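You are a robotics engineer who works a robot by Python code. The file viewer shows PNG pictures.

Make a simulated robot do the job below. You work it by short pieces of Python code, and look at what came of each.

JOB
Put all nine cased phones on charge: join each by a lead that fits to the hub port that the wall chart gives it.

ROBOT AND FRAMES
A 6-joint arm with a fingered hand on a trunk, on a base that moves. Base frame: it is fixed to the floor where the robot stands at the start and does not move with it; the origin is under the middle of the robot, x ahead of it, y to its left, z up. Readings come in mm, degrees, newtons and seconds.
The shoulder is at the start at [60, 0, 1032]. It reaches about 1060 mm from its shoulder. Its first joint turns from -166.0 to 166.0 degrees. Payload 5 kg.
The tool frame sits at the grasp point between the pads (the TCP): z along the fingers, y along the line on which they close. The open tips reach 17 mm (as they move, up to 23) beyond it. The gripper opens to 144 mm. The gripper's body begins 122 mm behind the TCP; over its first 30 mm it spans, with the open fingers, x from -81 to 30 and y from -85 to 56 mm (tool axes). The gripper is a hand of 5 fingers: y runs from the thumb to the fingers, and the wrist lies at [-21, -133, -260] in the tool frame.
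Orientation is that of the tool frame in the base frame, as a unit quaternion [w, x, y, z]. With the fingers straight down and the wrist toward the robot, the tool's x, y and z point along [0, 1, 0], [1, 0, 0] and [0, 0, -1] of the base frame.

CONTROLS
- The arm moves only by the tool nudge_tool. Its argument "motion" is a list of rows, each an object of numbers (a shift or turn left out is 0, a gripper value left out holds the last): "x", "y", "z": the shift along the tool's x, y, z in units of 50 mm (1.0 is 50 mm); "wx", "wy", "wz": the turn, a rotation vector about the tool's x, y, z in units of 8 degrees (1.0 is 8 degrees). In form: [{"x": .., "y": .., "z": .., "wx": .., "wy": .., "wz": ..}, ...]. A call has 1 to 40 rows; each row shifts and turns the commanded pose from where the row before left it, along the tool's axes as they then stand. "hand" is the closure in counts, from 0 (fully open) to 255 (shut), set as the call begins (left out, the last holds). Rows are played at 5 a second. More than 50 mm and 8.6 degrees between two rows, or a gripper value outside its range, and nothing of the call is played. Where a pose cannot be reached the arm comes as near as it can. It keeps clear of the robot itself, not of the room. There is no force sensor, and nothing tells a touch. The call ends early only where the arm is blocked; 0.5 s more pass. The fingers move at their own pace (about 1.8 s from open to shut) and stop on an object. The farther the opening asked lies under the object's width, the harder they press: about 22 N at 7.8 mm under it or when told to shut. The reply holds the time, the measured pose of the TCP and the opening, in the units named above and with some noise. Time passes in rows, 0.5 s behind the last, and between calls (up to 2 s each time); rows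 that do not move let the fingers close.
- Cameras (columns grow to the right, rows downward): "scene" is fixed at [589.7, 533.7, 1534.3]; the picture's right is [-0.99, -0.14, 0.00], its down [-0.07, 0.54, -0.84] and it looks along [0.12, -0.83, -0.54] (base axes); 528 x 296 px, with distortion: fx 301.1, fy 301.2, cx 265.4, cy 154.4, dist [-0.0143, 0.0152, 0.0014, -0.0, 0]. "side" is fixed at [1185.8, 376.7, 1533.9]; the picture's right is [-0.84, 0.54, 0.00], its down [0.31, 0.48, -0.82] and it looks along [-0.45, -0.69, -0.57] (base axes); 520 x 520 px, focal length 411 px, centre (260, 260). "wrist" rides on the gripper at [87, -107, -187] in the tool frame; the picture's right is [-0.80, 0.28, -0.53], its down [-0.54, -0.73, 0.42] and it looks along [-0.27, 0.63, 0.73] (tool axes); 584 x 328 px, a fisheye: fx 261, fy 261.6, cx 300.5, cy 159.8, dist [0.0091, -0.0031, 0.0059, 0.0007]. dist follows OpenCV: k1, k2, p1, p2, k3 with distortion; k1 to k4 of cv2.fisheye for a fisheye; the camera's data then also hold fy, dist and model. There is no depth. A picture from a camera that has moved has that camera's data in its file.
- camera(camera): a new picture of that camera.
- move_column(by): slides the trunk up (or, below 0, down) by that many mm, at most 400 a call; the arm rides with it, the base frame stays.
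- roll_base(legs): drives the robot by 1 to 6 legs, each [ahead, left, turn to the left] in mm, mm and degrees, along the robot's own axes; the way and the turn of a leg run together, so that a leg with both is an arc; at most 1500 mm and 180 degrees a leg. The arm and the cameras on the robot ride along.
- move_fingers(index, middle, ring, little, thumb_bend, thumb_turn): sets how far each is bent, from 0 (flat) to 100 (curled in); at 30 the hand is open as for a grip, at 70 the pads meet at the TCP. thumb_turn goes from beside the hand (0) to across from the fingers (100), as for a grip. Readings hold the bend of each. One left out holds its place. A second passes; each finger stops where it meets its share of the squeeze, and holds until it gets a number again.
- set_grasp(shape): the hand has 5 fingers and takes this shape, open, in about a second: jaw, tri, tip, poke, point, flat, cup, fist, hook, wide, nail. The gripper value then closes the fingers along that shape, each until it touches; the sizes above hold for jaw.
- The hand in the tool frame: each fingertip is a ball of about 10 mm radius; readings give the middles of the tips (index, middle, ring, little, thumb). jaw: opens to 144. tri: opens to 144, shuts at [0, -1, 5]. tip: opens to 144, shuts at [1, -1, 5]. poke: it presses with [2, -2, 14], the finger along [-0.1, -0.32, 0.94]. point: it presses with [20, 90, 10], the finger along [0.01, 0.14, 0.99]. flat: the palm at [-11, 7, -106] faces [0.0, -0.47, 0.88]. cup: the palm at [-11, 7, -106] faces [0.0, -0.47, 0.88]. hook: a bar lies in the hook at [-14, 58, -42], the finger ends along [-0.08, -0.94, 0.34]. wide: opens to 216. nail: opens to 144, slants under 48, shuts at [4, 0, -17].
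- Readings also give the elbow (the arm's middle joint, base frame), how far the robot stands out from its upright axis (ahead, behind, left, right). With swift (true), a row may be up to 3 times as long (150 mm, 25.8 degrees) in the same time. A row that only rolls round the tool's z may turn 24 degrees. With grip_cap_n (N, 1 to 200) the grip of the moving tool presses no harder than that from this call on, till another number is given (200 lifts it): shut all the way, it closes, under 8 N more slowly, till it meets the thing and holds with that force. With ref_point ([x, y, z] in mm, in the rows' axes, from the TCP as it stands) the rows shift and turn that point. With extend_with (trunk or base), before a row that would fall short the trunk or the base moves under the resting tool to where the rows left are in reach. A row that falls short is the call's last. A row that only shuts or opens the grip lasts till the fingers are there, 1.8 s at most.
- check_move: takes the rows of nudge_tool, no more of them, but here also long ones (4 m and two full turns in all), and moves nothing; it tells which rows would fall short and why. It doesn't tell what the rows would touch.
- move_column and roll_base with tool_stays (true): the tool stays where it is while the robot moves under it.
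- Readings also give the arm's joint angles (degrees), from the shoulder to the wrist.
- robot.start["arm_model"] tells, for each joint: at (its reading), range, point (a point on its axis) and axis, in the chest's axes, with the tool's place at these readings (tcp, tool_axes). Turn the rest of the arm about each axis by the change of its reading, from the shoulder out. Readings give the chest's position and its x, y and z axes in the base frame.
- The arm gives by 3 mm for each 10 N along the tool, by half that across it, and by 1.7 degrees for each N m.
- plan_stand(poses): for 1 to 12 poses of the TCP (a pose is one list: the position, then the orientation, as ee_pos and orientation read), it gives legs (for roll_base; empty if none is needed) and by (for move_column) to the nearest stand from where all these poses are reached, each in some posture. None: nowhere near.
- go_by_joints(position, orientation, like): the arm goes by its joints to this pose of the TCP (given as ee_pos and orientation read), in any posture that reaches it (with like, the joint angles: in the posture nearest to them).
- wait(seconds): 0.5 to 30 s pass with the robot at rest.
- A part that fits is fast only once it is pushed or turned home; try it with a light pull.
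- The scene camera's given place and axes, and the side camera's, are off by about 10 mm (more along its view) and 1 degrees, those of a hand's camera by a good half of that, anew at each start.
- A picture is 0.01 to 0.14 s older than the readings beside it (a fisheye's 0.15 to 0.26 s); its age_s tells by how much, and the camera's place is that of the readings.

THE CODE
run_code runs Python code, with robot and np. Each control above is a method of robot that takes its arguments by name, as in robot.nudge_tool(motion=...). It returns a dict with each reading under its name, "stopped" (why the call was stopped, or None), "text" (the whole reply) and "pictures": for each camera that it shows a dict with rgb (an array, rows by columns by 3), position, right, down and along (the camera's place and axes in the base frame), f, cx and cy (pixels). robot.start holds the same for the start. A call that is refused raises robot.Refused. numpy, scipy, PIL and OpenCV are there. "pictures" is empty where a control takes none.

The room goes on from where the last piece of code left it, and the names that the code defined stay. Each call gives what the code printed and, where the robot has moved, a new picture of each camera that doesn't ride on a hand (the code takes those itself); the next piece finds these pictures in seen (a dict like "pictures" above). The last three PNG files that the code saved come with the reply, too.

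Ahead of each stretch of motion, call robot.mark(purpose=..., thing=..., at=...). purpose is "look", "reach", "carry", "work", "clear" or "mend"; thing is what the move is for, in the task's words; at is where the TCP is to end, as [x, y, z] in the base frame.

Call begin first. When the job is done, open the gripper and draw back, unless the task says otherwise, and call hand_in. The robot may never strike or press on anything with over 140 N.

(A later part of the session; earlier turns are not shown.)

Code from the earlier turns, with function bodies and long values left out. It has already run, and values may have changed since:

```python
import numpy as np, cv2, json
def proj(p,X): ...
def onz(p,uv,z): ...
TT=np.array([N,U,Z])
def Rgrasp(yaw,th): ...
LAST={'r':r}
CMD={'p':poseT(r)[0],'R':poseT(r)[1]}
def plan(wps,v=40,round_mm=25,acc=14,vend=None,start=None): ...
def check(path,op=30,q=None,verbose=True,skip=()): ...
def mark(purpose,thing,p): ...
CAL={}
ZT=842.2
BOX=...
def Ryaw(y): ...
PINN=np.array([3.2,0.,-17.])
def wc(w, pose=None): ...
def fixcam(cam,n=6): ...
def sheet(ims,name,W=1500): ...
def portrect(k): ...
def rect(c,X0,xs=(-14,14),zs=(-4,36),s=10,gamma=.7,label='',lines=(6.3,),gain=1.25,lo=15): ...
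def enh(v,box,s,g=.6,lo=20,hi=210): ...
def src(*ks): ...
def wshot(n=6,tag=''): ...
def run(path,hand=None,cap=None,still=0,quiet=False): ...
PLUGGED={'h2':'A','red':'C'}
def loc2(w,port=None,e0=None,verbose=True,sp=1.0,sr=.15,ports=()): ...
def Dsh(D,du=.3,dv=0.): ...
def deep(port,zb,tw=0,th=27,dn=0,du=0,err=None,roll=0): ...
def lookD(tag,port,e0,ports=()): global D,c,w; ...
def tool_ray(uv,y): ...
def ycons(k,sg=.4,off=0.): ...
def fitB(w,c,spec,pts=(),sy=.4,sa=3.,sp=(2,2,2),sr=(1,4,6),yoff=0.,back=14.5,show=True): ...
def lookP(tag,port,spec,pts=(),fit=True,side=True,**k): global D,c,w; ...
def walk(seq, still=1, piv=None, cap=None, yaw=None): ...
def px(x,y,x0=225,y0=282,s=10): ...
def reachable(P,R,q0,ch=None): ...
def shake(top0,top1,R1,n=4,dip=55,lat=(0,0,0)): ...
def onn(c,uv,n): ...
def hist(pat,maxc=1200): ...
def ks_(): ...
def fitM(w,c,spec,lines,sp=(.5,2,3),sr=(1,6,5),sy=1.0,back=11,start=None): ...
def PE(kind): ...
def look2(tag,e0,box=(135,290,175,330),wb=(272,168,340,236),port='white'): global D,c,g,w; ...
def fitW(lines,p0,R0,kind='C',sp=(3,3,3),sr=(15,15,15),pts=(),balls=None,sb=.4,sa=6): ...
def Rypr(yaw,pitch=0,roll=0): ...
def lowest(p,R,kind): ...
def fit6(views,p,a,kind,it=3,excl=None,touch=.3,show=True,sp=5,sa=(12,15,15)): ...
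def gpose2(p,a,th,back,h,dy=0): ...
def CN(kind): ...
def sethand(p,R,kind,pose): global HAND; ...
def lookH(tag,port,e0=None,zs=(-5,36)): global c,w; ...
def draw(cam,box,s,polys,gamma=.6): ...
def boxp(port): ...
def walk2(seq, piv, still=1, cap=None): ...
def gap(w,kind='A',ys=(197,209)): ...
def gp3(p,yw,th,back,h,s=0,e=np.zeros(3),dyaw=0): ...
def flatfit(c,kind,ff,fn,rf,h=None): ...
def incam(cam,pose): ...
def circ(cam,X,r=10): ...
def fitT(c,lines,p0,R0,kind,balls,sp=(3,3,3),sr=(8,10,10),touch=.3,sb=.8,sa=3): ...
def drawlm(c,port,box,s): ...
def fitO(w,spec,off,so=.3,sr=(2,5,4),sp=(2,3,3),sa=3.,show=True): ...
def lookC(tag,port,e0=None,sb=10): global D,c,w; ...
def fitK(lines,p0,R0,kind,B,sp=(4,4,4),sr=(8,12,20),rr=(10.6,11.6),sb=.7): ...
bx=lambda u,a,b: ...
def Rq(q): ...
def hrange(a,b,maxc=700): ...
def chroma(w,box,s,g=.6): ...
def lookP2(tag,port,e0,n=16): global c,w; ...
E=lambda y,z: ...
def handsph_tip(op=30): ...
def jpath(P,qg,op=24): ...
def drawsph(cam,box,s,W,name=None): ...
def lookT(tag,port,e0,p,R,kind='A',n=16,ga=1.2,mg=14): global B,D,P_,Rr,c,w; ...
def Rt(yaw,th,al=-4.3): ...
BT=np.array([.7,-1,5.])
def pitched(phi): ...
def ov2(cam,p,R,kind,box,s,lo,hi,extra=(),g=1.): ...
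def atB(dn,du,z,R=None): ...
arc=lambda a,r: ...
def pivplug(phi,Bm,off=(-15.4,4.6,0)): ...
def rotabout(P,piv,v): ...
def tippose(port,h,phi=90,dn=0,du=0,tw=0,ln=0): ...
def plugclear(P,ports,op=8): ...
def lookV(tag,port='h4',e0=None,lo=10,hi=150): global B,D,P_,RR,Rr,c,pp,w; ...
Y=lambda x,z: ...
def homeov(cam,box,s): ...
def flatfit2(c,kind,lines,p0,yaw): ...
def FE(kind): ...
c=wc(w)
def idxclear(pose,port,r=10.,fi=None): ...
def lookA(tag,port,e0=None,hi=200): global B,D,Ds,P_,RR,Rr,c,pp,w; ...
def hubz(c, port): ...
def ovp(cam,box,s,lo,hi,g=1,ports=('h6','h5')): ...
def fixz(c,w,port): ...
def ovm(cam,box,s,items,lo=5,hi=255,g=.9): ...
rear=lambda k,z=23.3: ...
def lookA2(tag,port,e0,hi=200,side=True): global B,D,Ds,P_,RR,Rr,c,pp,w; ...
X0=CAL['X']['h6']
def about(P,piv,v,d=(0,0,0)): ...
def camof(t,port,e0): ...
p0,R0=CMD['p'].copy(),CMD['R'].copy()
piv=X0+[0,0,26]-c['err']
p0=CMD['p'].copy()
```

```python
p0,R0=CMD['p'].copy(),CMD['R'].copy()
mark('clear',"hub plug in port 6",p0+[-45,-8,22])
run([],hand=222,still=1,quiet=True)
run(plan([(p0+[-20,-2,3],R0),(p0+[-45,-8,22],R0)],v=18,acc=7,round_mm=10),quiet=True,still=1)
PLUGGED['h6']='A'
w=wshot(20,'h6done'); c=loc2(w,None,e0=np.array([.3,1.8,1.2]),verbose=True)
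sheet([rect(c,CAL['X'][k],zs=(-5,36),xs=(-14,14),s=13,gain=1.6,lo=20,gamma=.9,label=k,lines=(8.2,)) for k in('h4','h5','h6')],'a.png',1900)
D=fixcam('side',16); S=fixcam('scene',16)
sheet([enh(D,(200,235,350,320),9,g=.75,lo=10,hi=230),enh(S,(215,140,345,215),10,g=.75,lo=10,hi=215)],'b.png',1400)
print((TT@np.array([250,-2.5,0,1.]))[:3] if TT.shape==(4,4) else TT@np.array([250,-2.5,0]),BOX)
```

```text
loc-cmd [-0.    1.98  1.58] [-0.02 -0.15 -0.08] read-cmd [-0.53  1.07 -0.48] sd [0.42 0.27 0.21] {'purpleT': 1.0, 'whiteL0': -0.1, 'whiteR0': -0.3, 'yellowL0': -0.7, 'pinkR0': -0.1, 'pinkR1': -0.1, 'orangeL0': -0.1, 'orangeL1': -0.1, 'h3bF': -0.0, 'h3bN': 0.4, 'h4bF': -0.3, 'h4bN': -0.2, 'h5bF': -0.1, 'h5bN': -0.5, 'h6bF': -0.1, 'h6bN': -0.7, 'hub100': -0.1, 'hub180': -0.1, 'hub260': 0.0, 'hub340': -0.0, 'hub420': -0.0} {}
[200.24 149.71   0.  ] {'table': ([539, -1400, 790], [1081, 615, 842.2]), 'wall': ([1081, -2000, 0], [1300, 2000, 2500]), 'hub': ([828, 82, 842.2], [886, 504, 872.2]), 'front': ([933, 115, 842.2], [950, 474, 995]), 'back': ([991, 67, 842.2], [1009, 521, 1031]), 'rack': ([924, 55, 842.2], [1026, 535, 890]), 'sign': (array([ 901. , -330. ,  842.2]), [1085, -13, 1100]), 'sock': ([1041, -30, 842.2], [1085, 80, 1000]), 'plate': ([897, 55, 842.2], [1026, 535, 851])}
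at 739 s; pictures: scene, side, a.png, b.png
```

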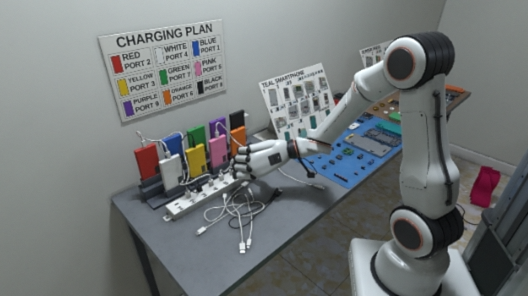

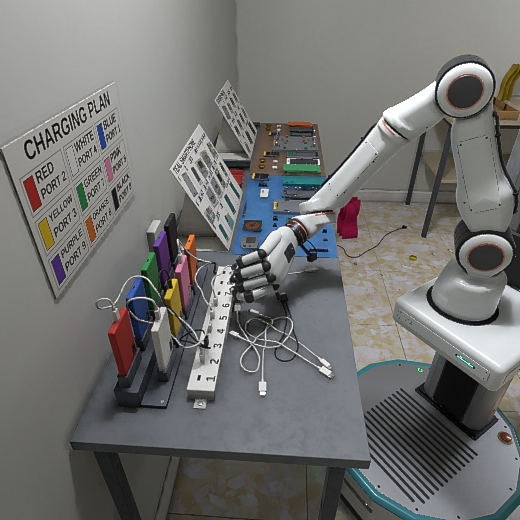

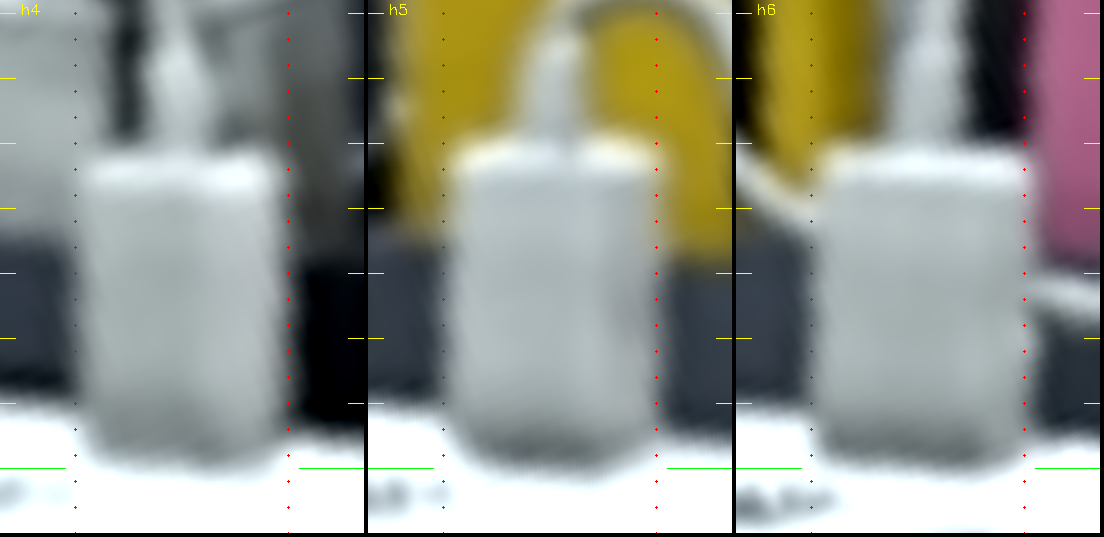

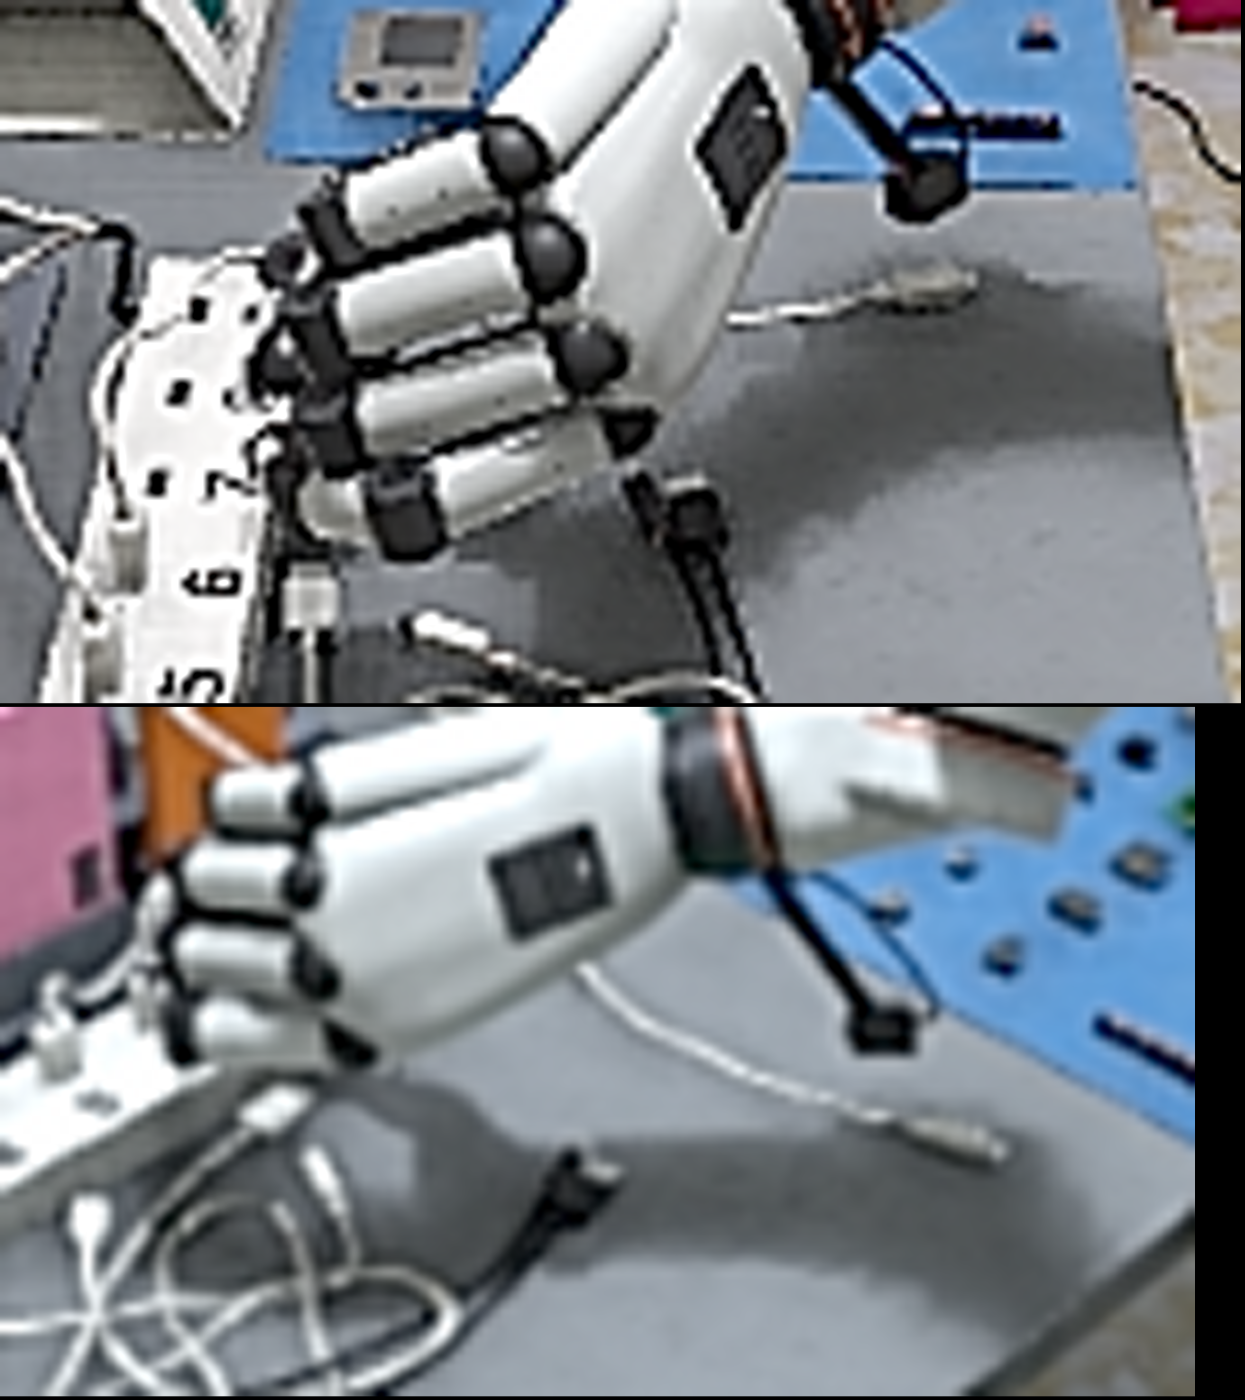

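```python
print(c['position'].round(0))
sheet([rect(c,CAL['X'][k],zs=(-5,34),xs=(-11,11),s=17,gain=1.05,lo=10,gamma=1.1,label=k,lines=(8.2,)) for k in('h2','h3','h4','h5','h6')],'a.png',1900)
it=[(rear(k),(255,40,40)) for k in('h2','h3','h4','h5','h6')]+[(portrect(k),(40,255,40)) for k in('h1',)]
D2=fixcam('side',50)
sheet([ovm(D2,(198,288,224,340),20,it),ovm(D2,(198,288,224,340),20,[]),ovm(D2,(190,334,218,386),20,it)],'b.png',1900)
S2=fixcam('scene',50); u,v=proj(S2,CAL['X']['h4'])[0].astype(int)
sheet([ovm(S2,(u-34,v-28,u+34,v+18),26,it,hi=235)],'c.png',1900)
```

```text
[639. 105. 913.]
at 739 s; pictures: a.png, b.png, c.png
```

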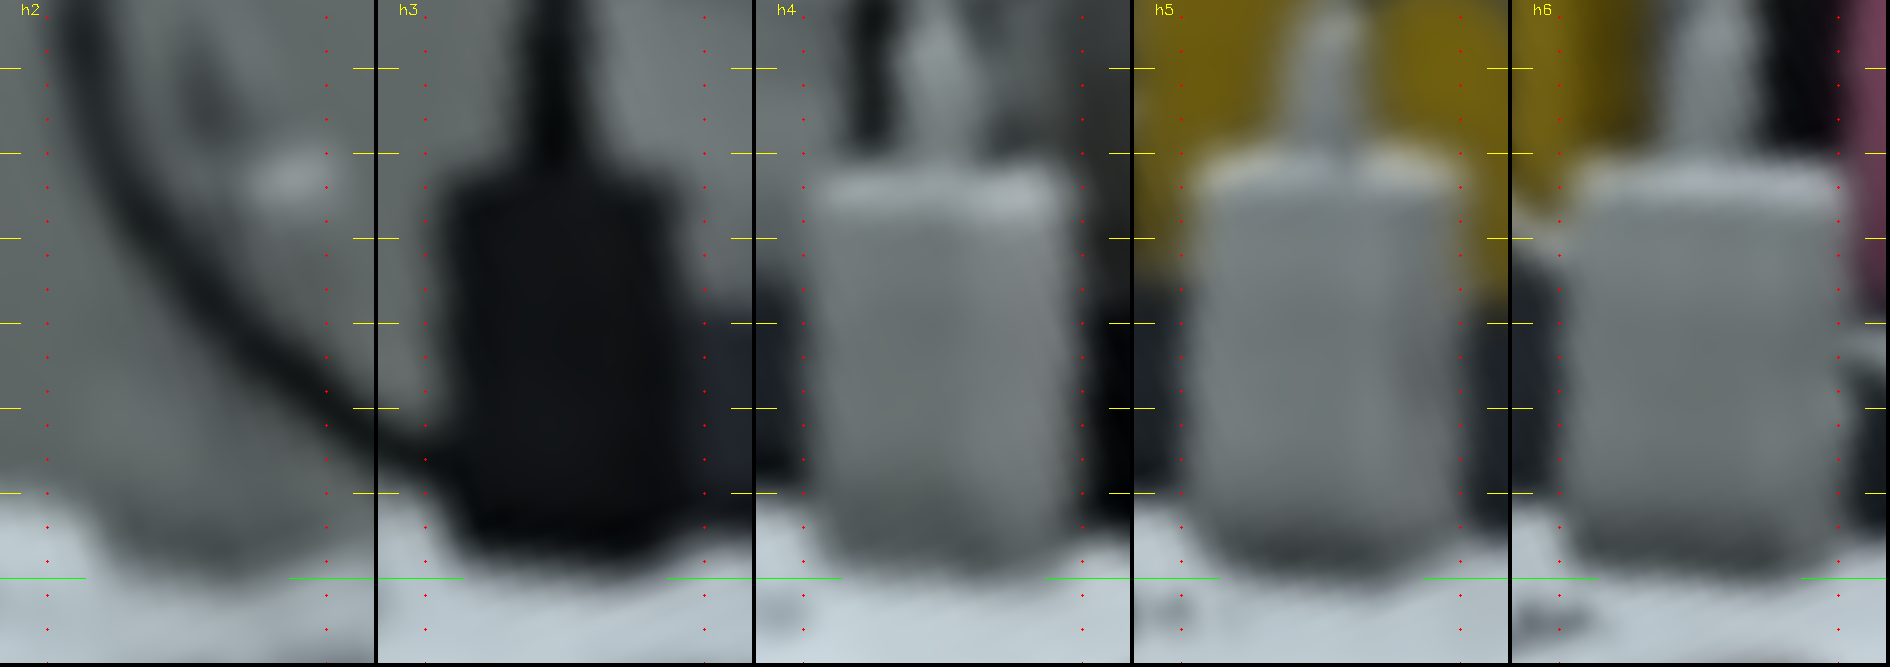

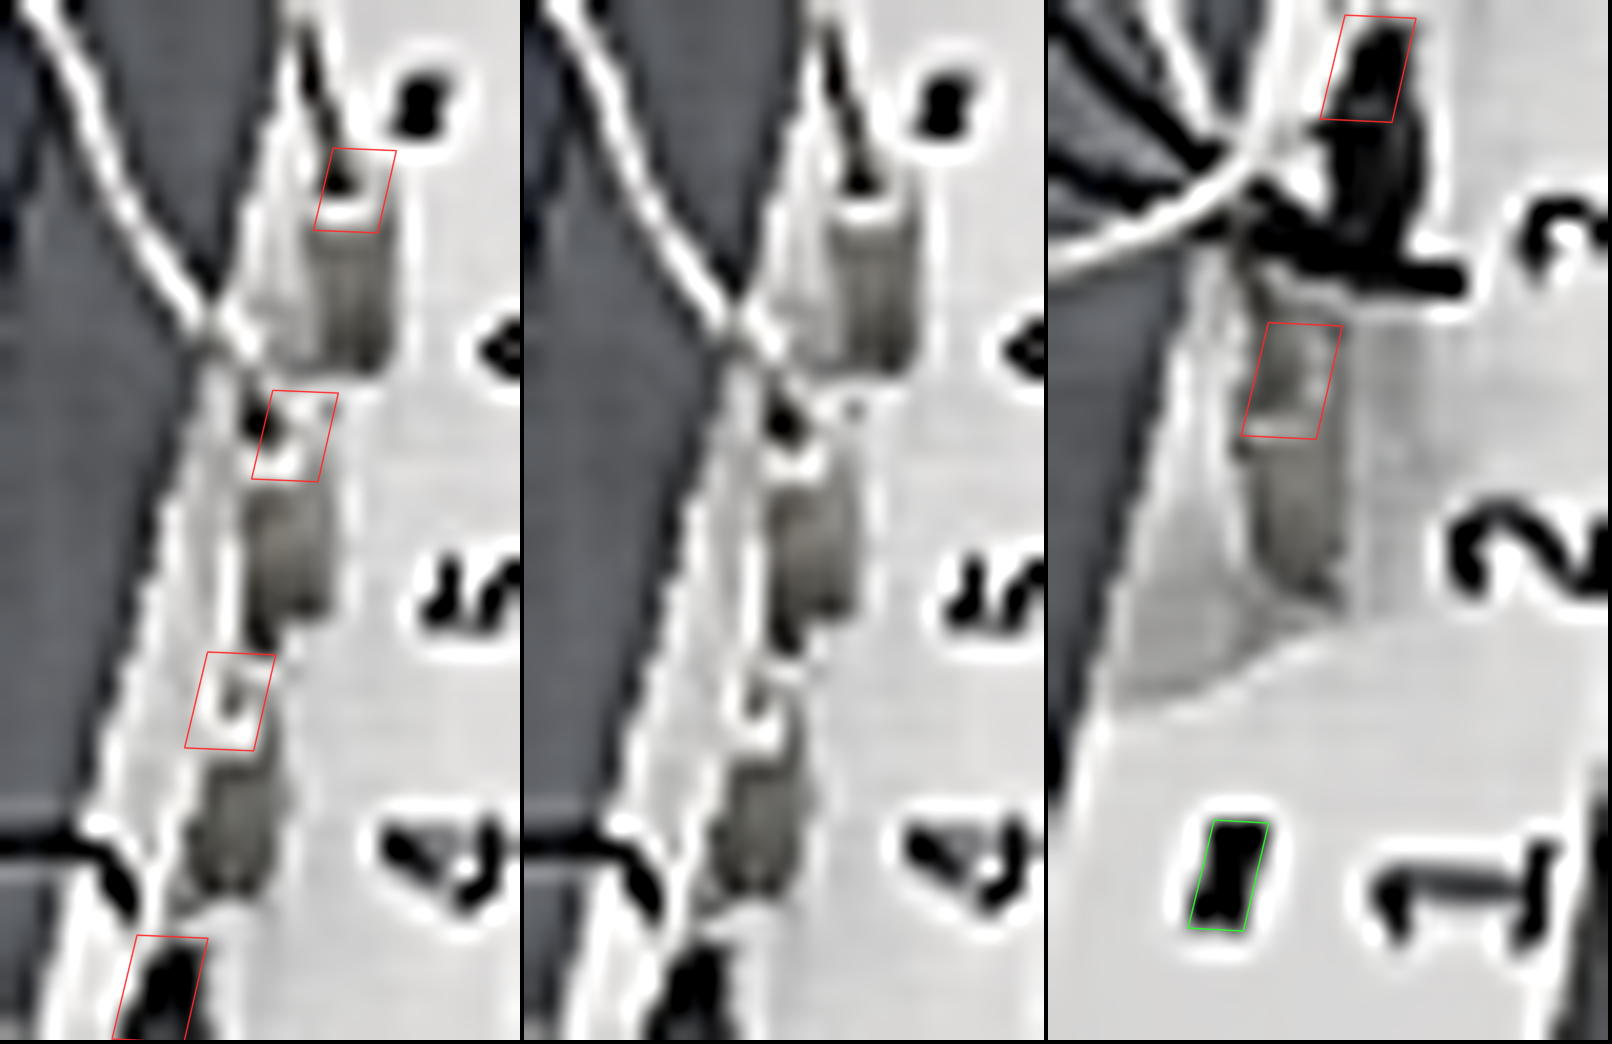

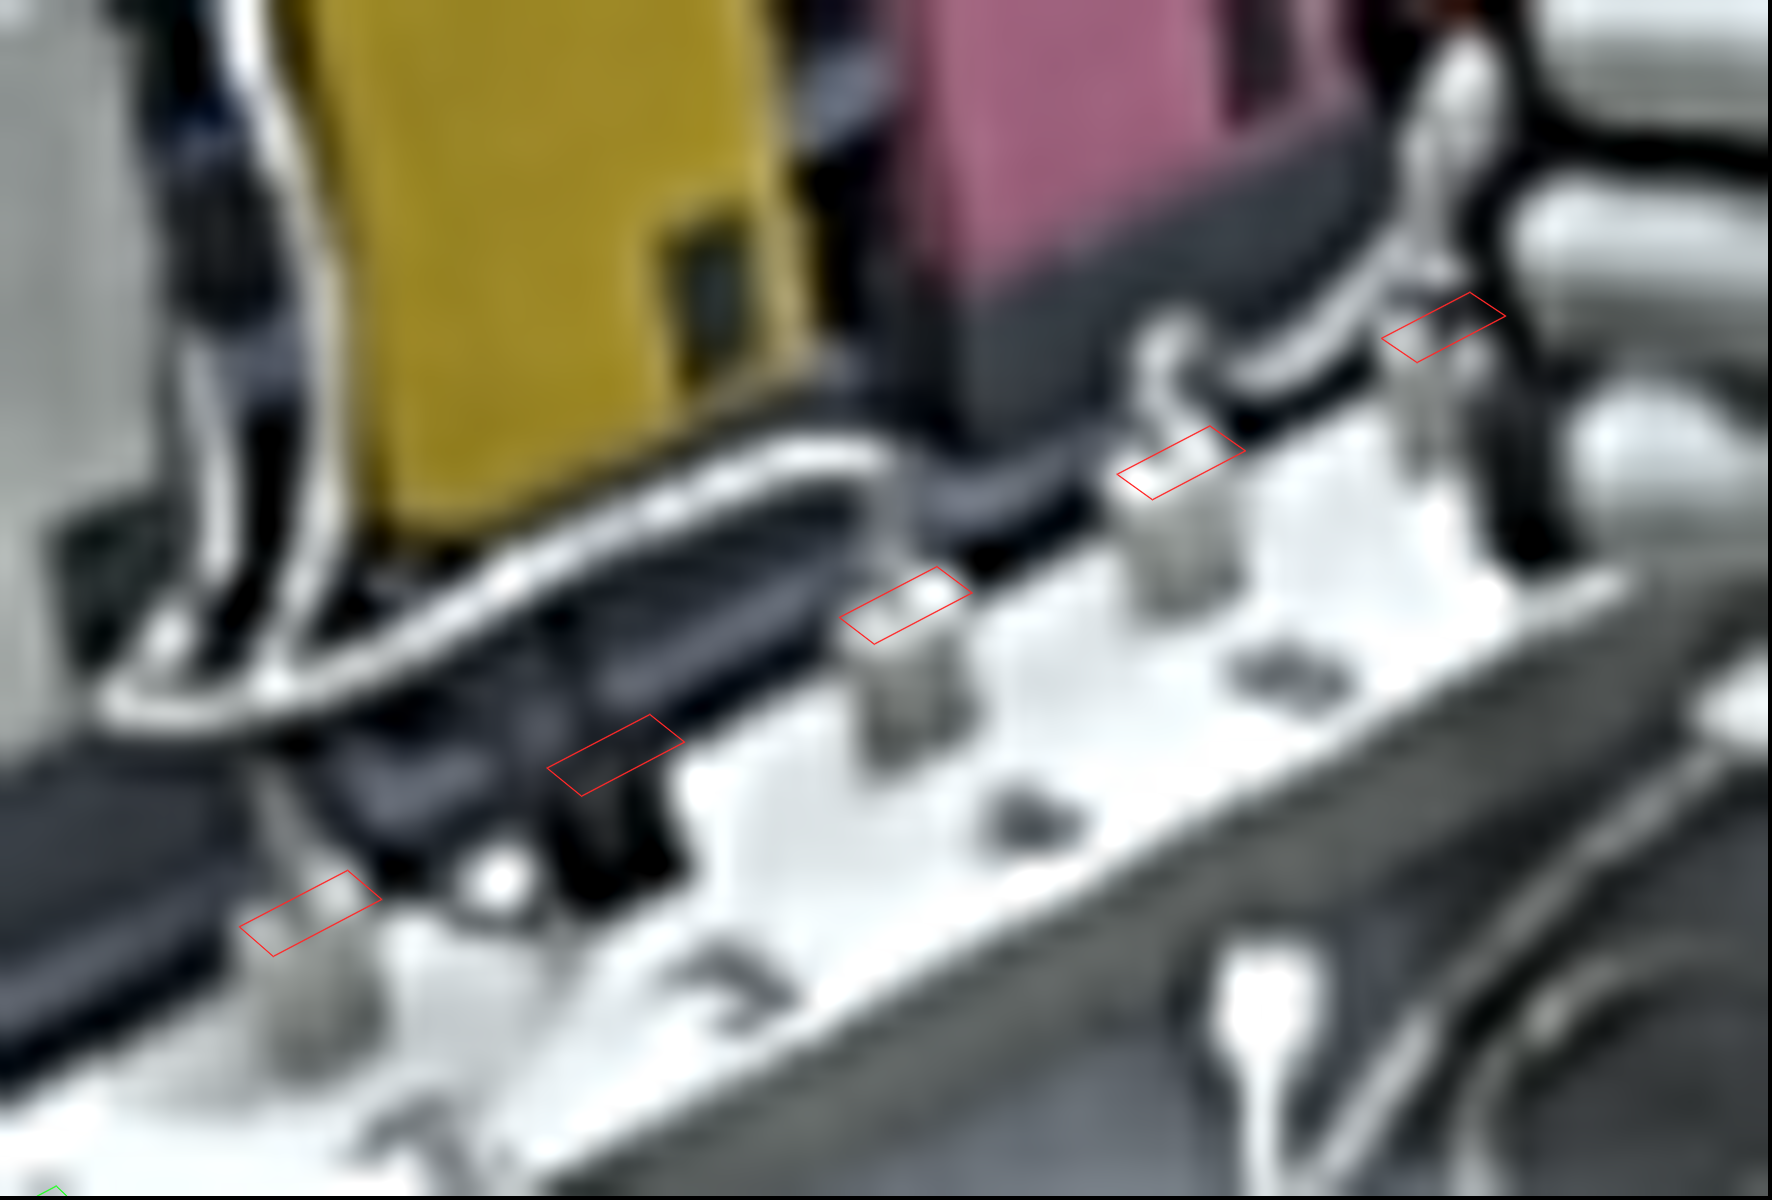

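```python
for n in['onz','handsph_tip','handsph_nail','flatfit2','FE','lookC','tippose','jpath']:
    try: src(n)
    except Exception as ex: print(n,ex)
print(PINN,BT)
D=D2;S=S2
im1=ov2(D,np.array([600,45,845.5]),Rypr(180,0,0),'C',(285,256,340,276),17,20,200); im2=ov2(S,np.array([600,45,845.5]),Rypr(180,0,0),'C',(292,174,342,200),19,40,210)
sheet([im1,im2],'a.png',1950)
for uv in[(326.3,257),(329,270),(332,285),(336.5,305),(341,330)]: print(onz(D,uv,ZT).round(1))
```

```text
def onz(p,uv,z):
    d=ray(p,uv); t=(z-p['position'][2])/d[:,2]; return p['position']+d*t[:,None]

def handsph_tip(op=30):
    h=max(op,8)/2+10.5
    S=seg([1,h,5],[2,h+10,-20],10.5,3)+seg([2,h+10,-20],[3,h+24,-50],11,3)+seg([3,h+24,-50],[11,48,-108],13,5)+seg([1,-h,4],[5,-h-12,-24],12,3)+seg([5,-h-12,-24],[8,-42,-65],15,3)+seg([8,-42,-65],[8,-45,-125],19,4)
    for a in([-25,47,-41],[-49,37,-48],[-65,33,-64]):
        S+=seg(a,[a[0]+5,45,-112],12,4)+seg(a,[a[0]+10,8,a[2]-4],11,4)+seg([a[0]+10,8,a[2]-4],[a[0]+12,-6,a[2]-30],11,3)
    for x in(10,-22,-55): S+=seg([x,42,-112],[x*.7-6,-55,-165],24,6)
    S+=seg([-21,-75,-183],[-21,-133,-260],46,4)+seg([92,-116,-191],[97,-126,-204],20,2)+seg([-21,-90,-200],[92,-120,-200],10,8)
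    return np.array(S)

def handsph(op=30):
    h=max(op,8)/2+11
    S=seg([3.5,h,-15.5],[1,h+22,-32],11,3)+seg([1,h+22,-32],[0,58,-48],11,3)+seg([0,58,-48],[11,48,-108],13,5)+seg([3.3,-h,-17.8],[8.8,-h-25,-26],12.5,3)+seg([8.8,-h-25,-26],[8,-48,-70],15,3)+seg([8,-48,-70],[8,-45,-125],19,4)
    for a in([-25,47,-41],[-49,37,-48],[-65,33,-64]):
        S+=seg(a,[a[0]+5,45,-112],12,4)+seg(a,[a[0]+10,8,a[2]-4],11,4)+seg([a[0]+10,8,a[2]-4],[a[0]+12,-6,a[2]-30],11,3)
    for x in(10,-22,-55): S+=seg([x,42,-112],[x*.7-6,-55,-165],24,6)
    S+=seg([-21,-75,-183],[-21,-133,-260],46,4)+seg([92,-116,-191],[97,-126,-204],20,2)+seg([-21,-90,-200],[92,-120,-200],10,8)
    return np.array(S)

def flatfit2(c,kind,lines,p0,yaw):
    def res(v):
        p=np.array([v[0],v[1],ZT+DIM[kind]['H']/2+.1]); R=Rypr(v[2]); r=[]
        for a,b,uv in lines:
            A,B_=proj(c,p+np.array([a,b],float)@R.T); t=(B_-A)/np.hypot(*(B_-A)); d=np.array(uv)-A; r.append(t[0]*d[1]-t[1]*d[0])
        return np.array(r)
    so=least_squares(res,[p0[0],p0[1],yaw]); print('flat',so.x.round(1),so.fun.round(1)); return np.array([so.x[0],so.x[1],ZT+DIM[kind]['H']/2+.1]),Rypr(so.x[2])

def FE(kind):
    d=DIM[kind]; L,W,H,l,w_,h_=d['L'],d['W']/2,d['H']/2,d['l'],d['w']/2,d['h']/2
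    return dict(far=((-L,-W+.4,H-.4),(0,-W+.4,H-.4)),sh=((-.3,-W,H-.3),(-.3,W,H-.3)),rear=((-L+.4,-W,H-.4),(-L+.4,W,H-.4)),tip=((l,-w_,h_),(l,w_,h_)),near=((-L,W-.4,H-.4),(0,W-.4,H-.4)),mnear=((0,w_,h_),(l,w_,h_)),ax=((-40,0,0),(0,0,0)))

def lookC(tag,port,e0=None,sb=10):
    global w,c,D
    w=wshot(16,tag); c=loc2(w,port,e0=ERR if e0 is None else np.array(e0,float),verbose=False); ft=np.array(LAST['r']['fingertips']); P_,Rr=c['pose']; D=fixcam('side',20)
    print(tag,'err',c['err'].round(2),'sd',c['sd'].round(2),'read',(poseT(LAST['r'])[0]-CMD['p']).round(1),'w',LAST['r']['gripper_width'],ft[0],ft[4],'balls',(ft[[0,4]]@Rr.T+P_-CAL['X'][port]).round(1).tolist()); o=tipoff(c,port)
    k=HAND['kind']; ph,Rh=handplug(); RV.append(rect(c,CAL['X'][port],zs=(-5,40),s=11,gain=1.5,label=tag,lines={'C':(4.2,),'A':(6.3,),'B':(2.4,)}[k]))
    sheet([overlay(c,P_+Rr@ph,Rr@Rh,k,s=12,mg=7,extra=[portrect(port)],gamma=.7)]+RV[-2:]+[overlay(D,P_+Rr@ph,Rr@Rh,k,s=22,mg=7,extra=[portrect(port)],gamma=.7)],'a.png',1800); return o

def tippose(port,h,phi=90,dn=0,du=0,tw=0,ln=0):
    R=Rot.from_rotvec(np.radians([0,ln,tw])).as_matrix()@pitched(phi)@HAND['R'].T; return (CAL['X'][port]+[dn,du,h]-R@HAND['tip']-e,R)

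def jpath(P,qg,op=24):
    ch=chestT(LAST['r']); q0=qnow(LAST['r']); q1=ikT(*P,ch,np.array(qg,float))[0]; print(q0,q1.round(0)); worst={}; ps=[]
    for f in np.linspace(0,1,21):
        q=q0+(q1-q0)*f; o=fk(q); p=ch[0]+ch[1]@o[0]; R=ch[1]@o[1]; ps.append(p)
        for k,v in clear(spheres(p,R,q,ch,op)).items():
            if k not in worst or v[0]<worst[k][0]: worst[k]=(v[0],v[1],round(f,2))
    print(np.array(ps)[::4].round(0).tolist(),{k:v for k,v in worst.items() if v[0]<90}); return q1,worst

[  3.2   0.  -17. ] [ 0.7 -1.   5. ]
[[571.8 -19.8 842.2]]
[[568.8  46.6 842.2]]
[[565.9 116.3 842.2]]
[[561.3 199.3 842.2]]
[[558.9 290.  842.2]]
at 739 s; pictures: a.png
```

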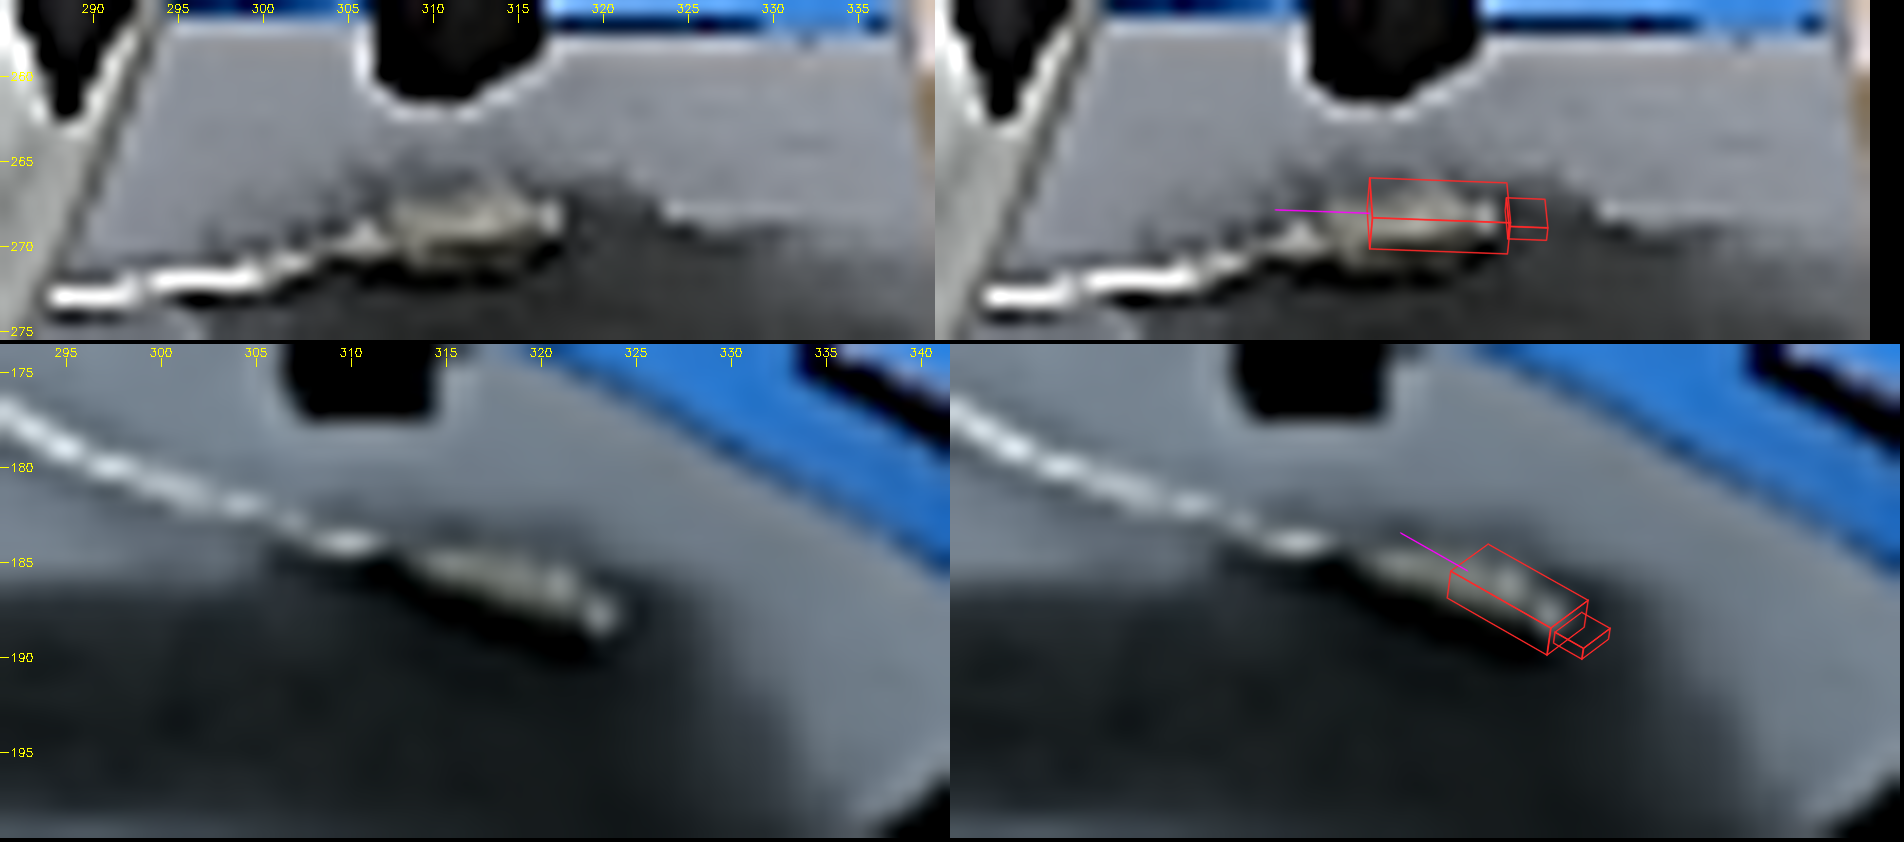

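```python
def gpT(p,yw,th,back,h,s=0,e=np.zeros(3),dyaw=0):
    R=Rgrasp(yw+dyaw,th); g=np.array(p,float)-Ryaw(yw)[:,0]*back+Rgrasp(yw,th)[:,1]*s; g[2]=ZT+h
    return g-R@BT-e,R
pC=np.array([607,42,845.5]); g=gpT(pC,196,22,11,75)
p0,R0=CMD['p'].copy(),CMD['R'].copy()
wp=[(p0+[-45,-10,20],R0),(np.array([700,170,975.]),Rgrasp(190,-30)),g]
path=plan(wp,v=42,acc=12,round_mm=40); check(path,20)
for P in(gpT(pC,196,22,11,11),gpT([522,70,0],180,25,10,3)): check([P],20,q=check(path,verbose=False)[2][-1])
hist("set_grasp",maxc=300)
```

```text
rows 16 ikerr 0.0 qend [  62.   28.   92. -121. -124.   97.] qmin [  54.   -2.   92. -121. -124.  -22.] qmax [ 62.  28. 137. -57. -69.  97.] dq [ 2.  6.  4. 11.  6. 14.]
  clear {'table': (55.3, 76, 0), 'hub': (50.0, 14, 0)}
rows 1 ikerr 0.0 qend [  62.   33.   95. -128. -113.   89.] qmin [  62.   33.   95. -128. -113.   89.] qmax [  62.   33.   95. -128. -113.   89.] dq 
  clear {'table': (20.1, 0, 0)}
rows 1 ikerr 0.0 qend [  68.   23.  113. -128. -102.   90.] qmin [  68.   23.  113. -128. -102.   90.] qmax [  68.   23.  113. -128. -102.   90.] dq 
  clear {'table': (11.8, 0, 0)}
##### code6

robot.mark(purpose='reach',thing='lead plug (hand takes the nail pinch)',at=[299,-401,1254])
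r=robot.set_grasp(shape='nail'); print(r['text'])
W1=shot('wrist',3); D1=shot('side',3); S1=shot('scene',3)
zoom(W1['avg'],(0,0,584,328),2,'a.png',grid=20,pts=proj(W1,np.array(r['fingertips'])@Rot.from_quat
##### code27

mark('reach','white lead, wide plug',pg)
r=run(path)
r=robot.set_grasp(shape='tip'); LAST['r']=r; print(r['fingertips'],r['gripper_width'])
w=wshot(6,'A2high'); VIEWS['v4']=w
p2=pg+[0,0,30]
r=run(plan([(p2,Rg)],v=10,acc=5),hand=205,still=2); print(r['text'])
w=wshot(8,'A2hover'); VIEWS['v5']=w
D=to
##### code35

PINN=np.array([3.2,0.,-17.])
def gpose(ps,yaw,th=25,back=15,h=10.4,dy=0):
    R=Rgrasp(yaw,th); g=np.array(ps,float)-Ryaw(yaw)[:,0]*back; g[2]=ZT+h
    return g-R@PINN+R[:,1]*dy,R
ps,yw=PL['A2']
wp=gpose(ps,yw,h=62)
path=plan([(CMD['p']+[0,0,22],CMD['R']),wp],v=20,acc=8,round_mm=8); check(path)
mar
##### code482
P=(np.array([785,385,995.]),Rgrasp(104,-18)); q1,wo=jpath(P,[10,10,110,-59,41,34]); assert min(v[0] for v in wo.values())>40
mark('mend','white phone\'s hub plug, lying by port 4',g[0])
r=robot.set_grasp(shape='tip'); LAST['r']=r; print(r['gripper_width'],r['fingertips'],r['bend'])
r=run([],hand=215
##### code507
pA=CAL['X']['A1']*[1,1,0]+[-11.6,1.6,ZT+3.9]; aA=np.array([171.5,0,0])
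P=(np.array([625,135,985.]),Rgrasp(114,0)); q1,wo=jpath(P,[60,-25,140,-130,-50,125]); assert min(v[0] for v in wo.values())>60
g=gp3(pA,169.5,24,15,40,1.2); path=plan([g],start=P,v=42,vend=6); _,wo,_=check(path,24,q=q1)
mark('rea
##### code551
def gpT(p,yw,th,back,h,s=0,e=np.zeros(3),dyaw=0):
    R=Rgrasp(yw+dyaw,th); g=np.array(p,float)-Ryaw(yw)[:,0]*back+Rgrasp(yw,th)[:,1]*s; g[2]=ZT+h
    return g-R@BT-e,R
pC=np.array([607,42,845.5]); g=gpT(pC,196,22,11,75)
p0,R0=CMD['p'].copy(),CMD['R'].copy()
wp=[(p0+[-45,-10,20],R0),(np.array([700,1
at 739 s; pictures: none, as the robot has not moved
```

```python
mark('reach',"phone plug of the orange phone's lead",gpT(pC,196,22,11,11)[0])
run(path,still=0)
w=wshot(12,'C1far'); c=wc(w); D=fixcam('side',20); S=fixcam('scene',20)
def crop(cam,p,m,asp=1.): 
    u,v=proj(cam,p)[0]; return (int(u-m*asp),int(v-m),int(u+m*asp),int(v+m))
R=Rypr(198,0,0); pm=pC-R[:,0]*10
sheet([ov2(c,pC,R,'C',crop(c,pm,24,1.2),16,15,220,g=.8),ov2(D,pC,R,'C',crop(D,pm,8,1.5),19,20,240),ov2(S,pC,R,'C',crop(S,pm,8,1.5),19,30,220)],'a.png',1950)
sheet([enh(c,(100,0,484,328),3,g=.8,lo=10,hi=230)],'b.png',1900)
```

```text
t 742.8 at [619.17  46.54 921.6 ] err [-0.56 -0.15  0.03] rot [ 0.09 -0.28 -0.01] w 19.6 tips [3.4, 19.5, -16.2] [3.2, -20.9, -18.3] q [  62.   28.   93. -122. -123.   97.] cz 1031.1
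at 743 s; pictures: scene, side, a.png, b.png
```

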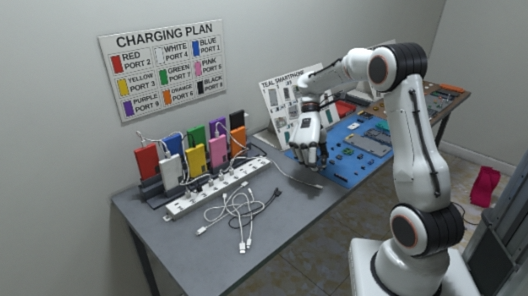

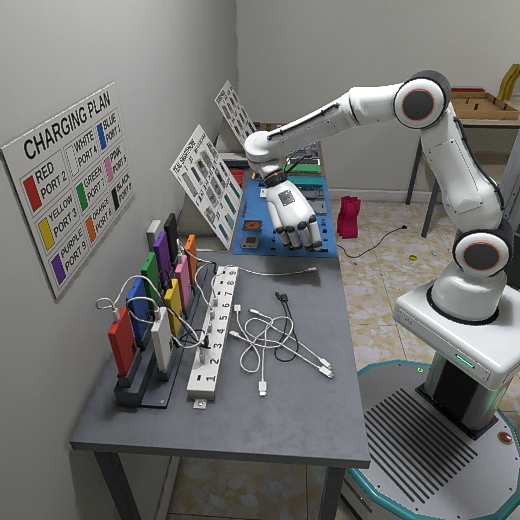

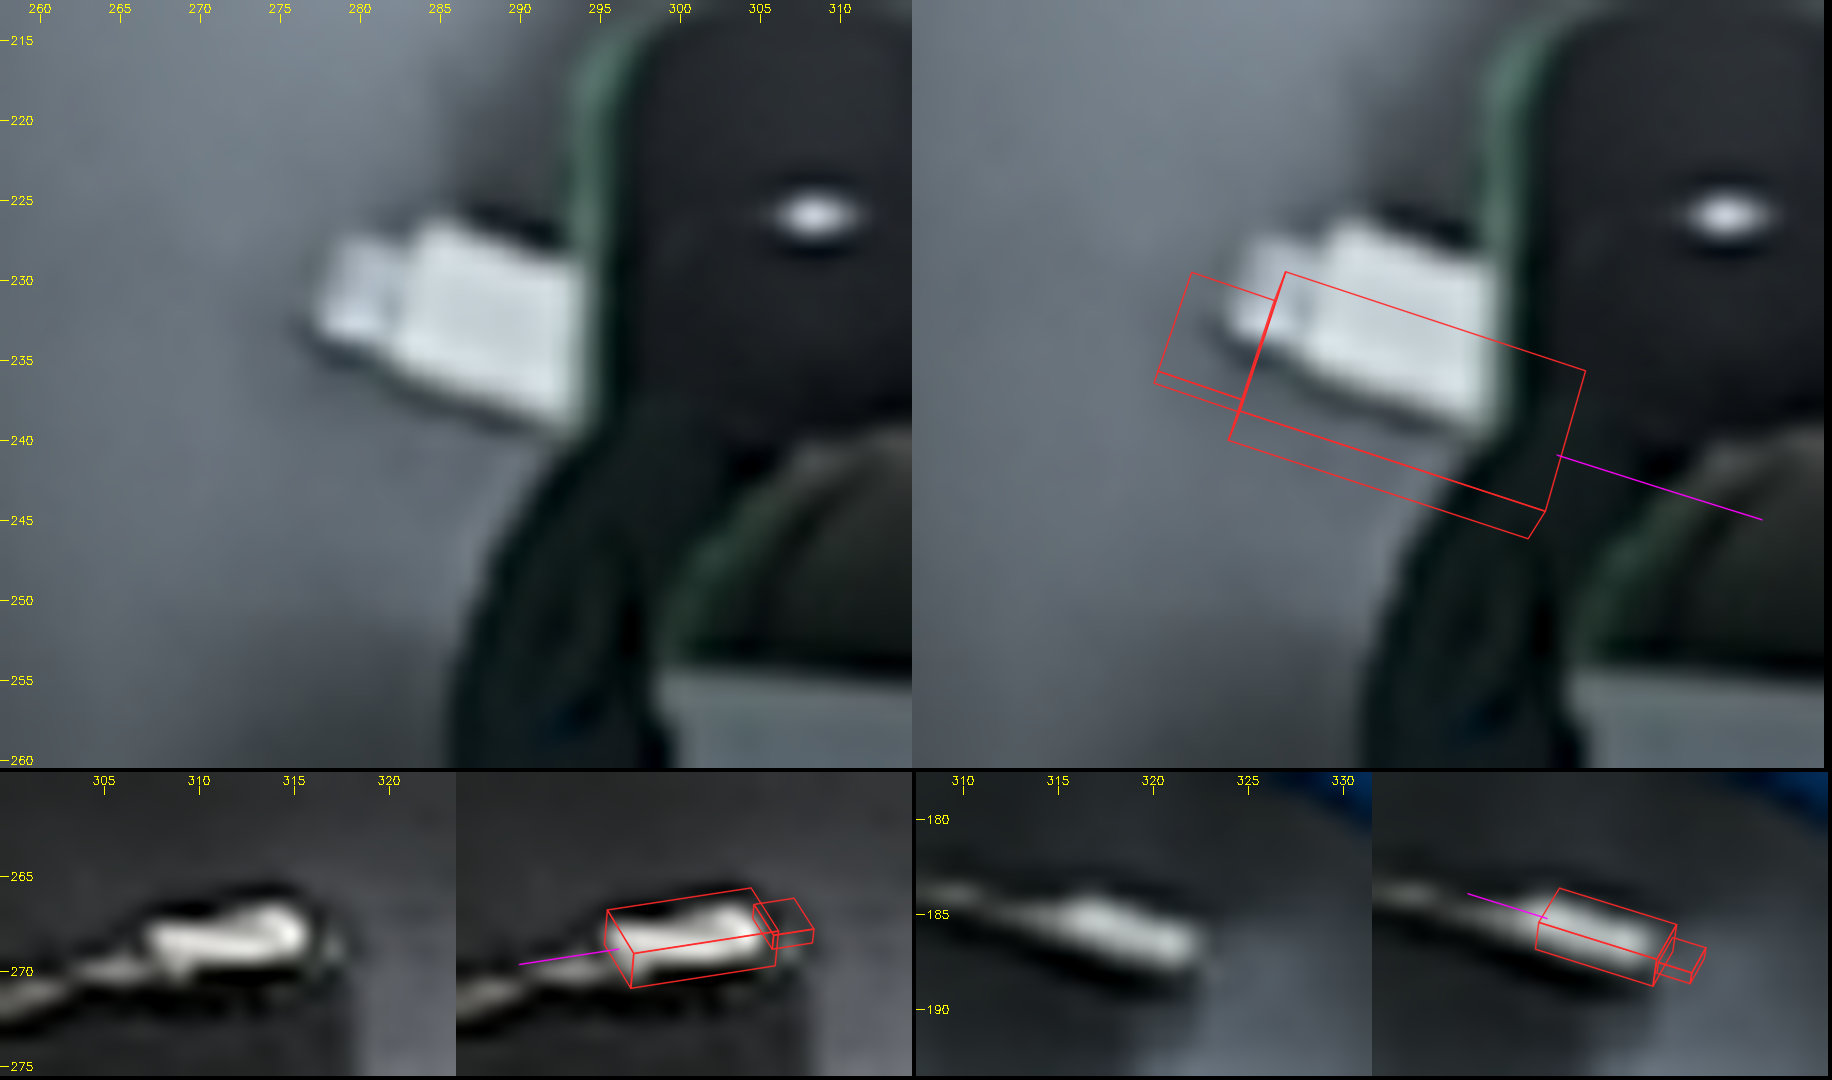

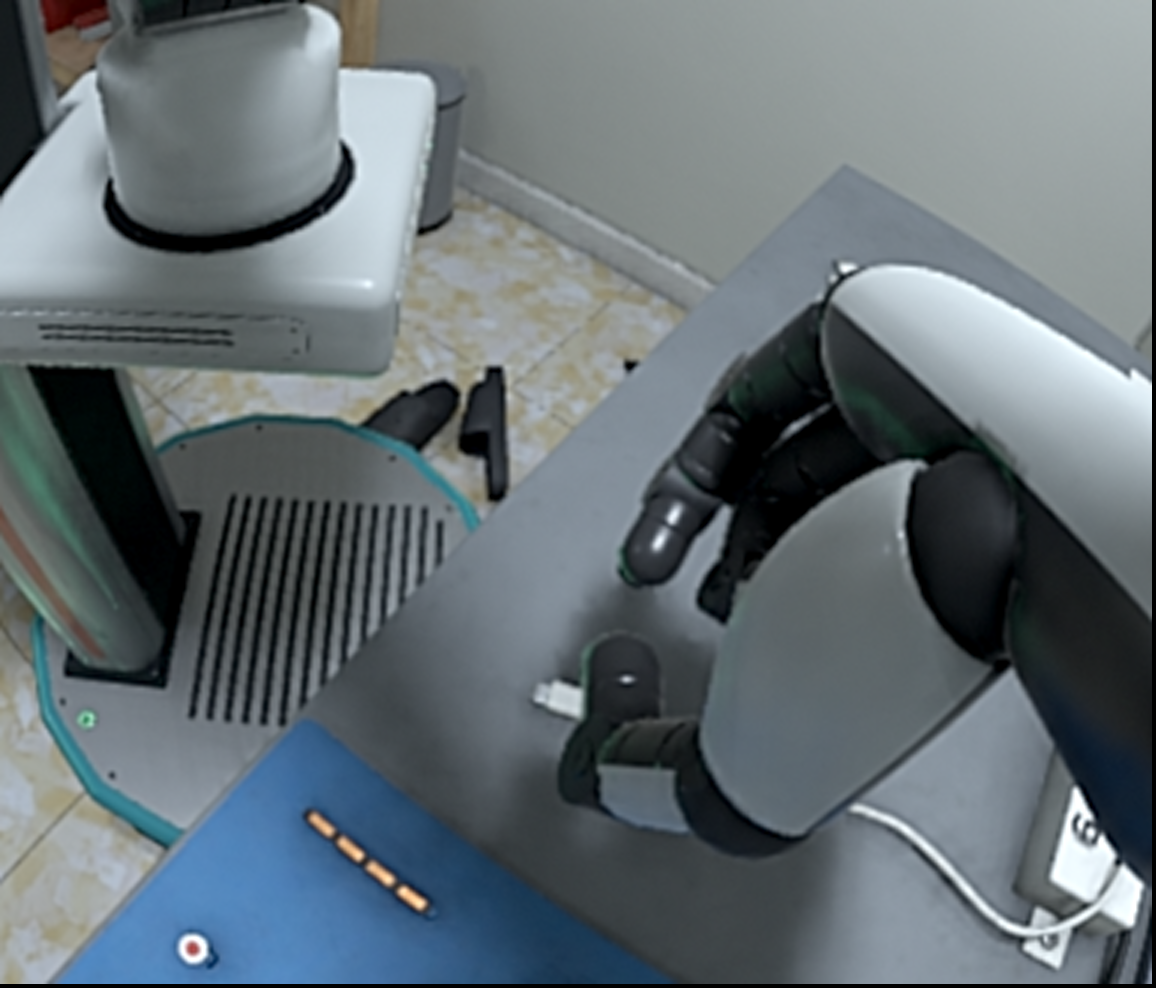

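```python
fe=FE('C')
pC,RC=flatfit2(c,'C',[(*fe['far'],(285,226.1)),(*fe['far'],(292,228.6)),(*fe['sh'],(283.6,228)),(*fe['sh'],(282,234)),(*fe['tip'],(278.4,228.5)),(*fe['tip'],(277.2,232.5)),((-23,5.8,-2),(0,5.8,-2),(284,236.5)),((-23,5.8,-2),(0,5.8,-2),(292,239.3))],pC,198)
def edgen(c,us=(0,30,60,90,120,160),n0=539):
    out=[]
    for u_ in us:
        ns=np.arange(n0-14,n0+14,.2); A=0
        for du in np.arange(-8,8.1,2):
            uv=proj(c,np.c_[ns,np.full(len(ns),u_+du),np.full(len(ns),ZT)]).astype(np.float32); A=A+cv2.remap(c['avg'].astype(np.float32),uv[None,:,0],uv[None,:,1],cv2.INTER_CUBIC)[0]
        d=np.abs(np.diff(A,axis=0)).sum(1); out.append(round(float(ns[d.argmax()]+.1),1))
    return out
print('wrist',edgen(c)); print('side',edgen(D)); print('scene',edgen(S))
sheet([ov2(c,pC,RC,'C',crop(c,pm,20,1.2),12,15,220,g=.8),ovm(c,(190,150,290,260),6,[(np.array([[539,-20,ZT],[539,60,ZT],[539,140,ZT],[539,60,ZT]]),(255,0,0))],hi=220),ovm(S,(290,185,350,230),12,[(np.array([[539,-20,ZT],[539,60,ZT],[539,200,ZT],[539,60,ZT]]),(255,0,0))],hi=220)],'a.png',1950)
```

```text
flat [607.9  48.9 198.5] [ 0.1 -0.1  0.6  0.3 -0.4 -0.5  0.1 -0.1]
wrist [535.7, 536.1, 529.7, 525.5, 536.1, 536.7]
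side [536.1, 536.5, 536.7, 536.5, 535.7, 536.9]
scene [533.1, 534.7, 534.7, 535.1, 534.5, 534.9]
at 743 s; pictures: a.png
```

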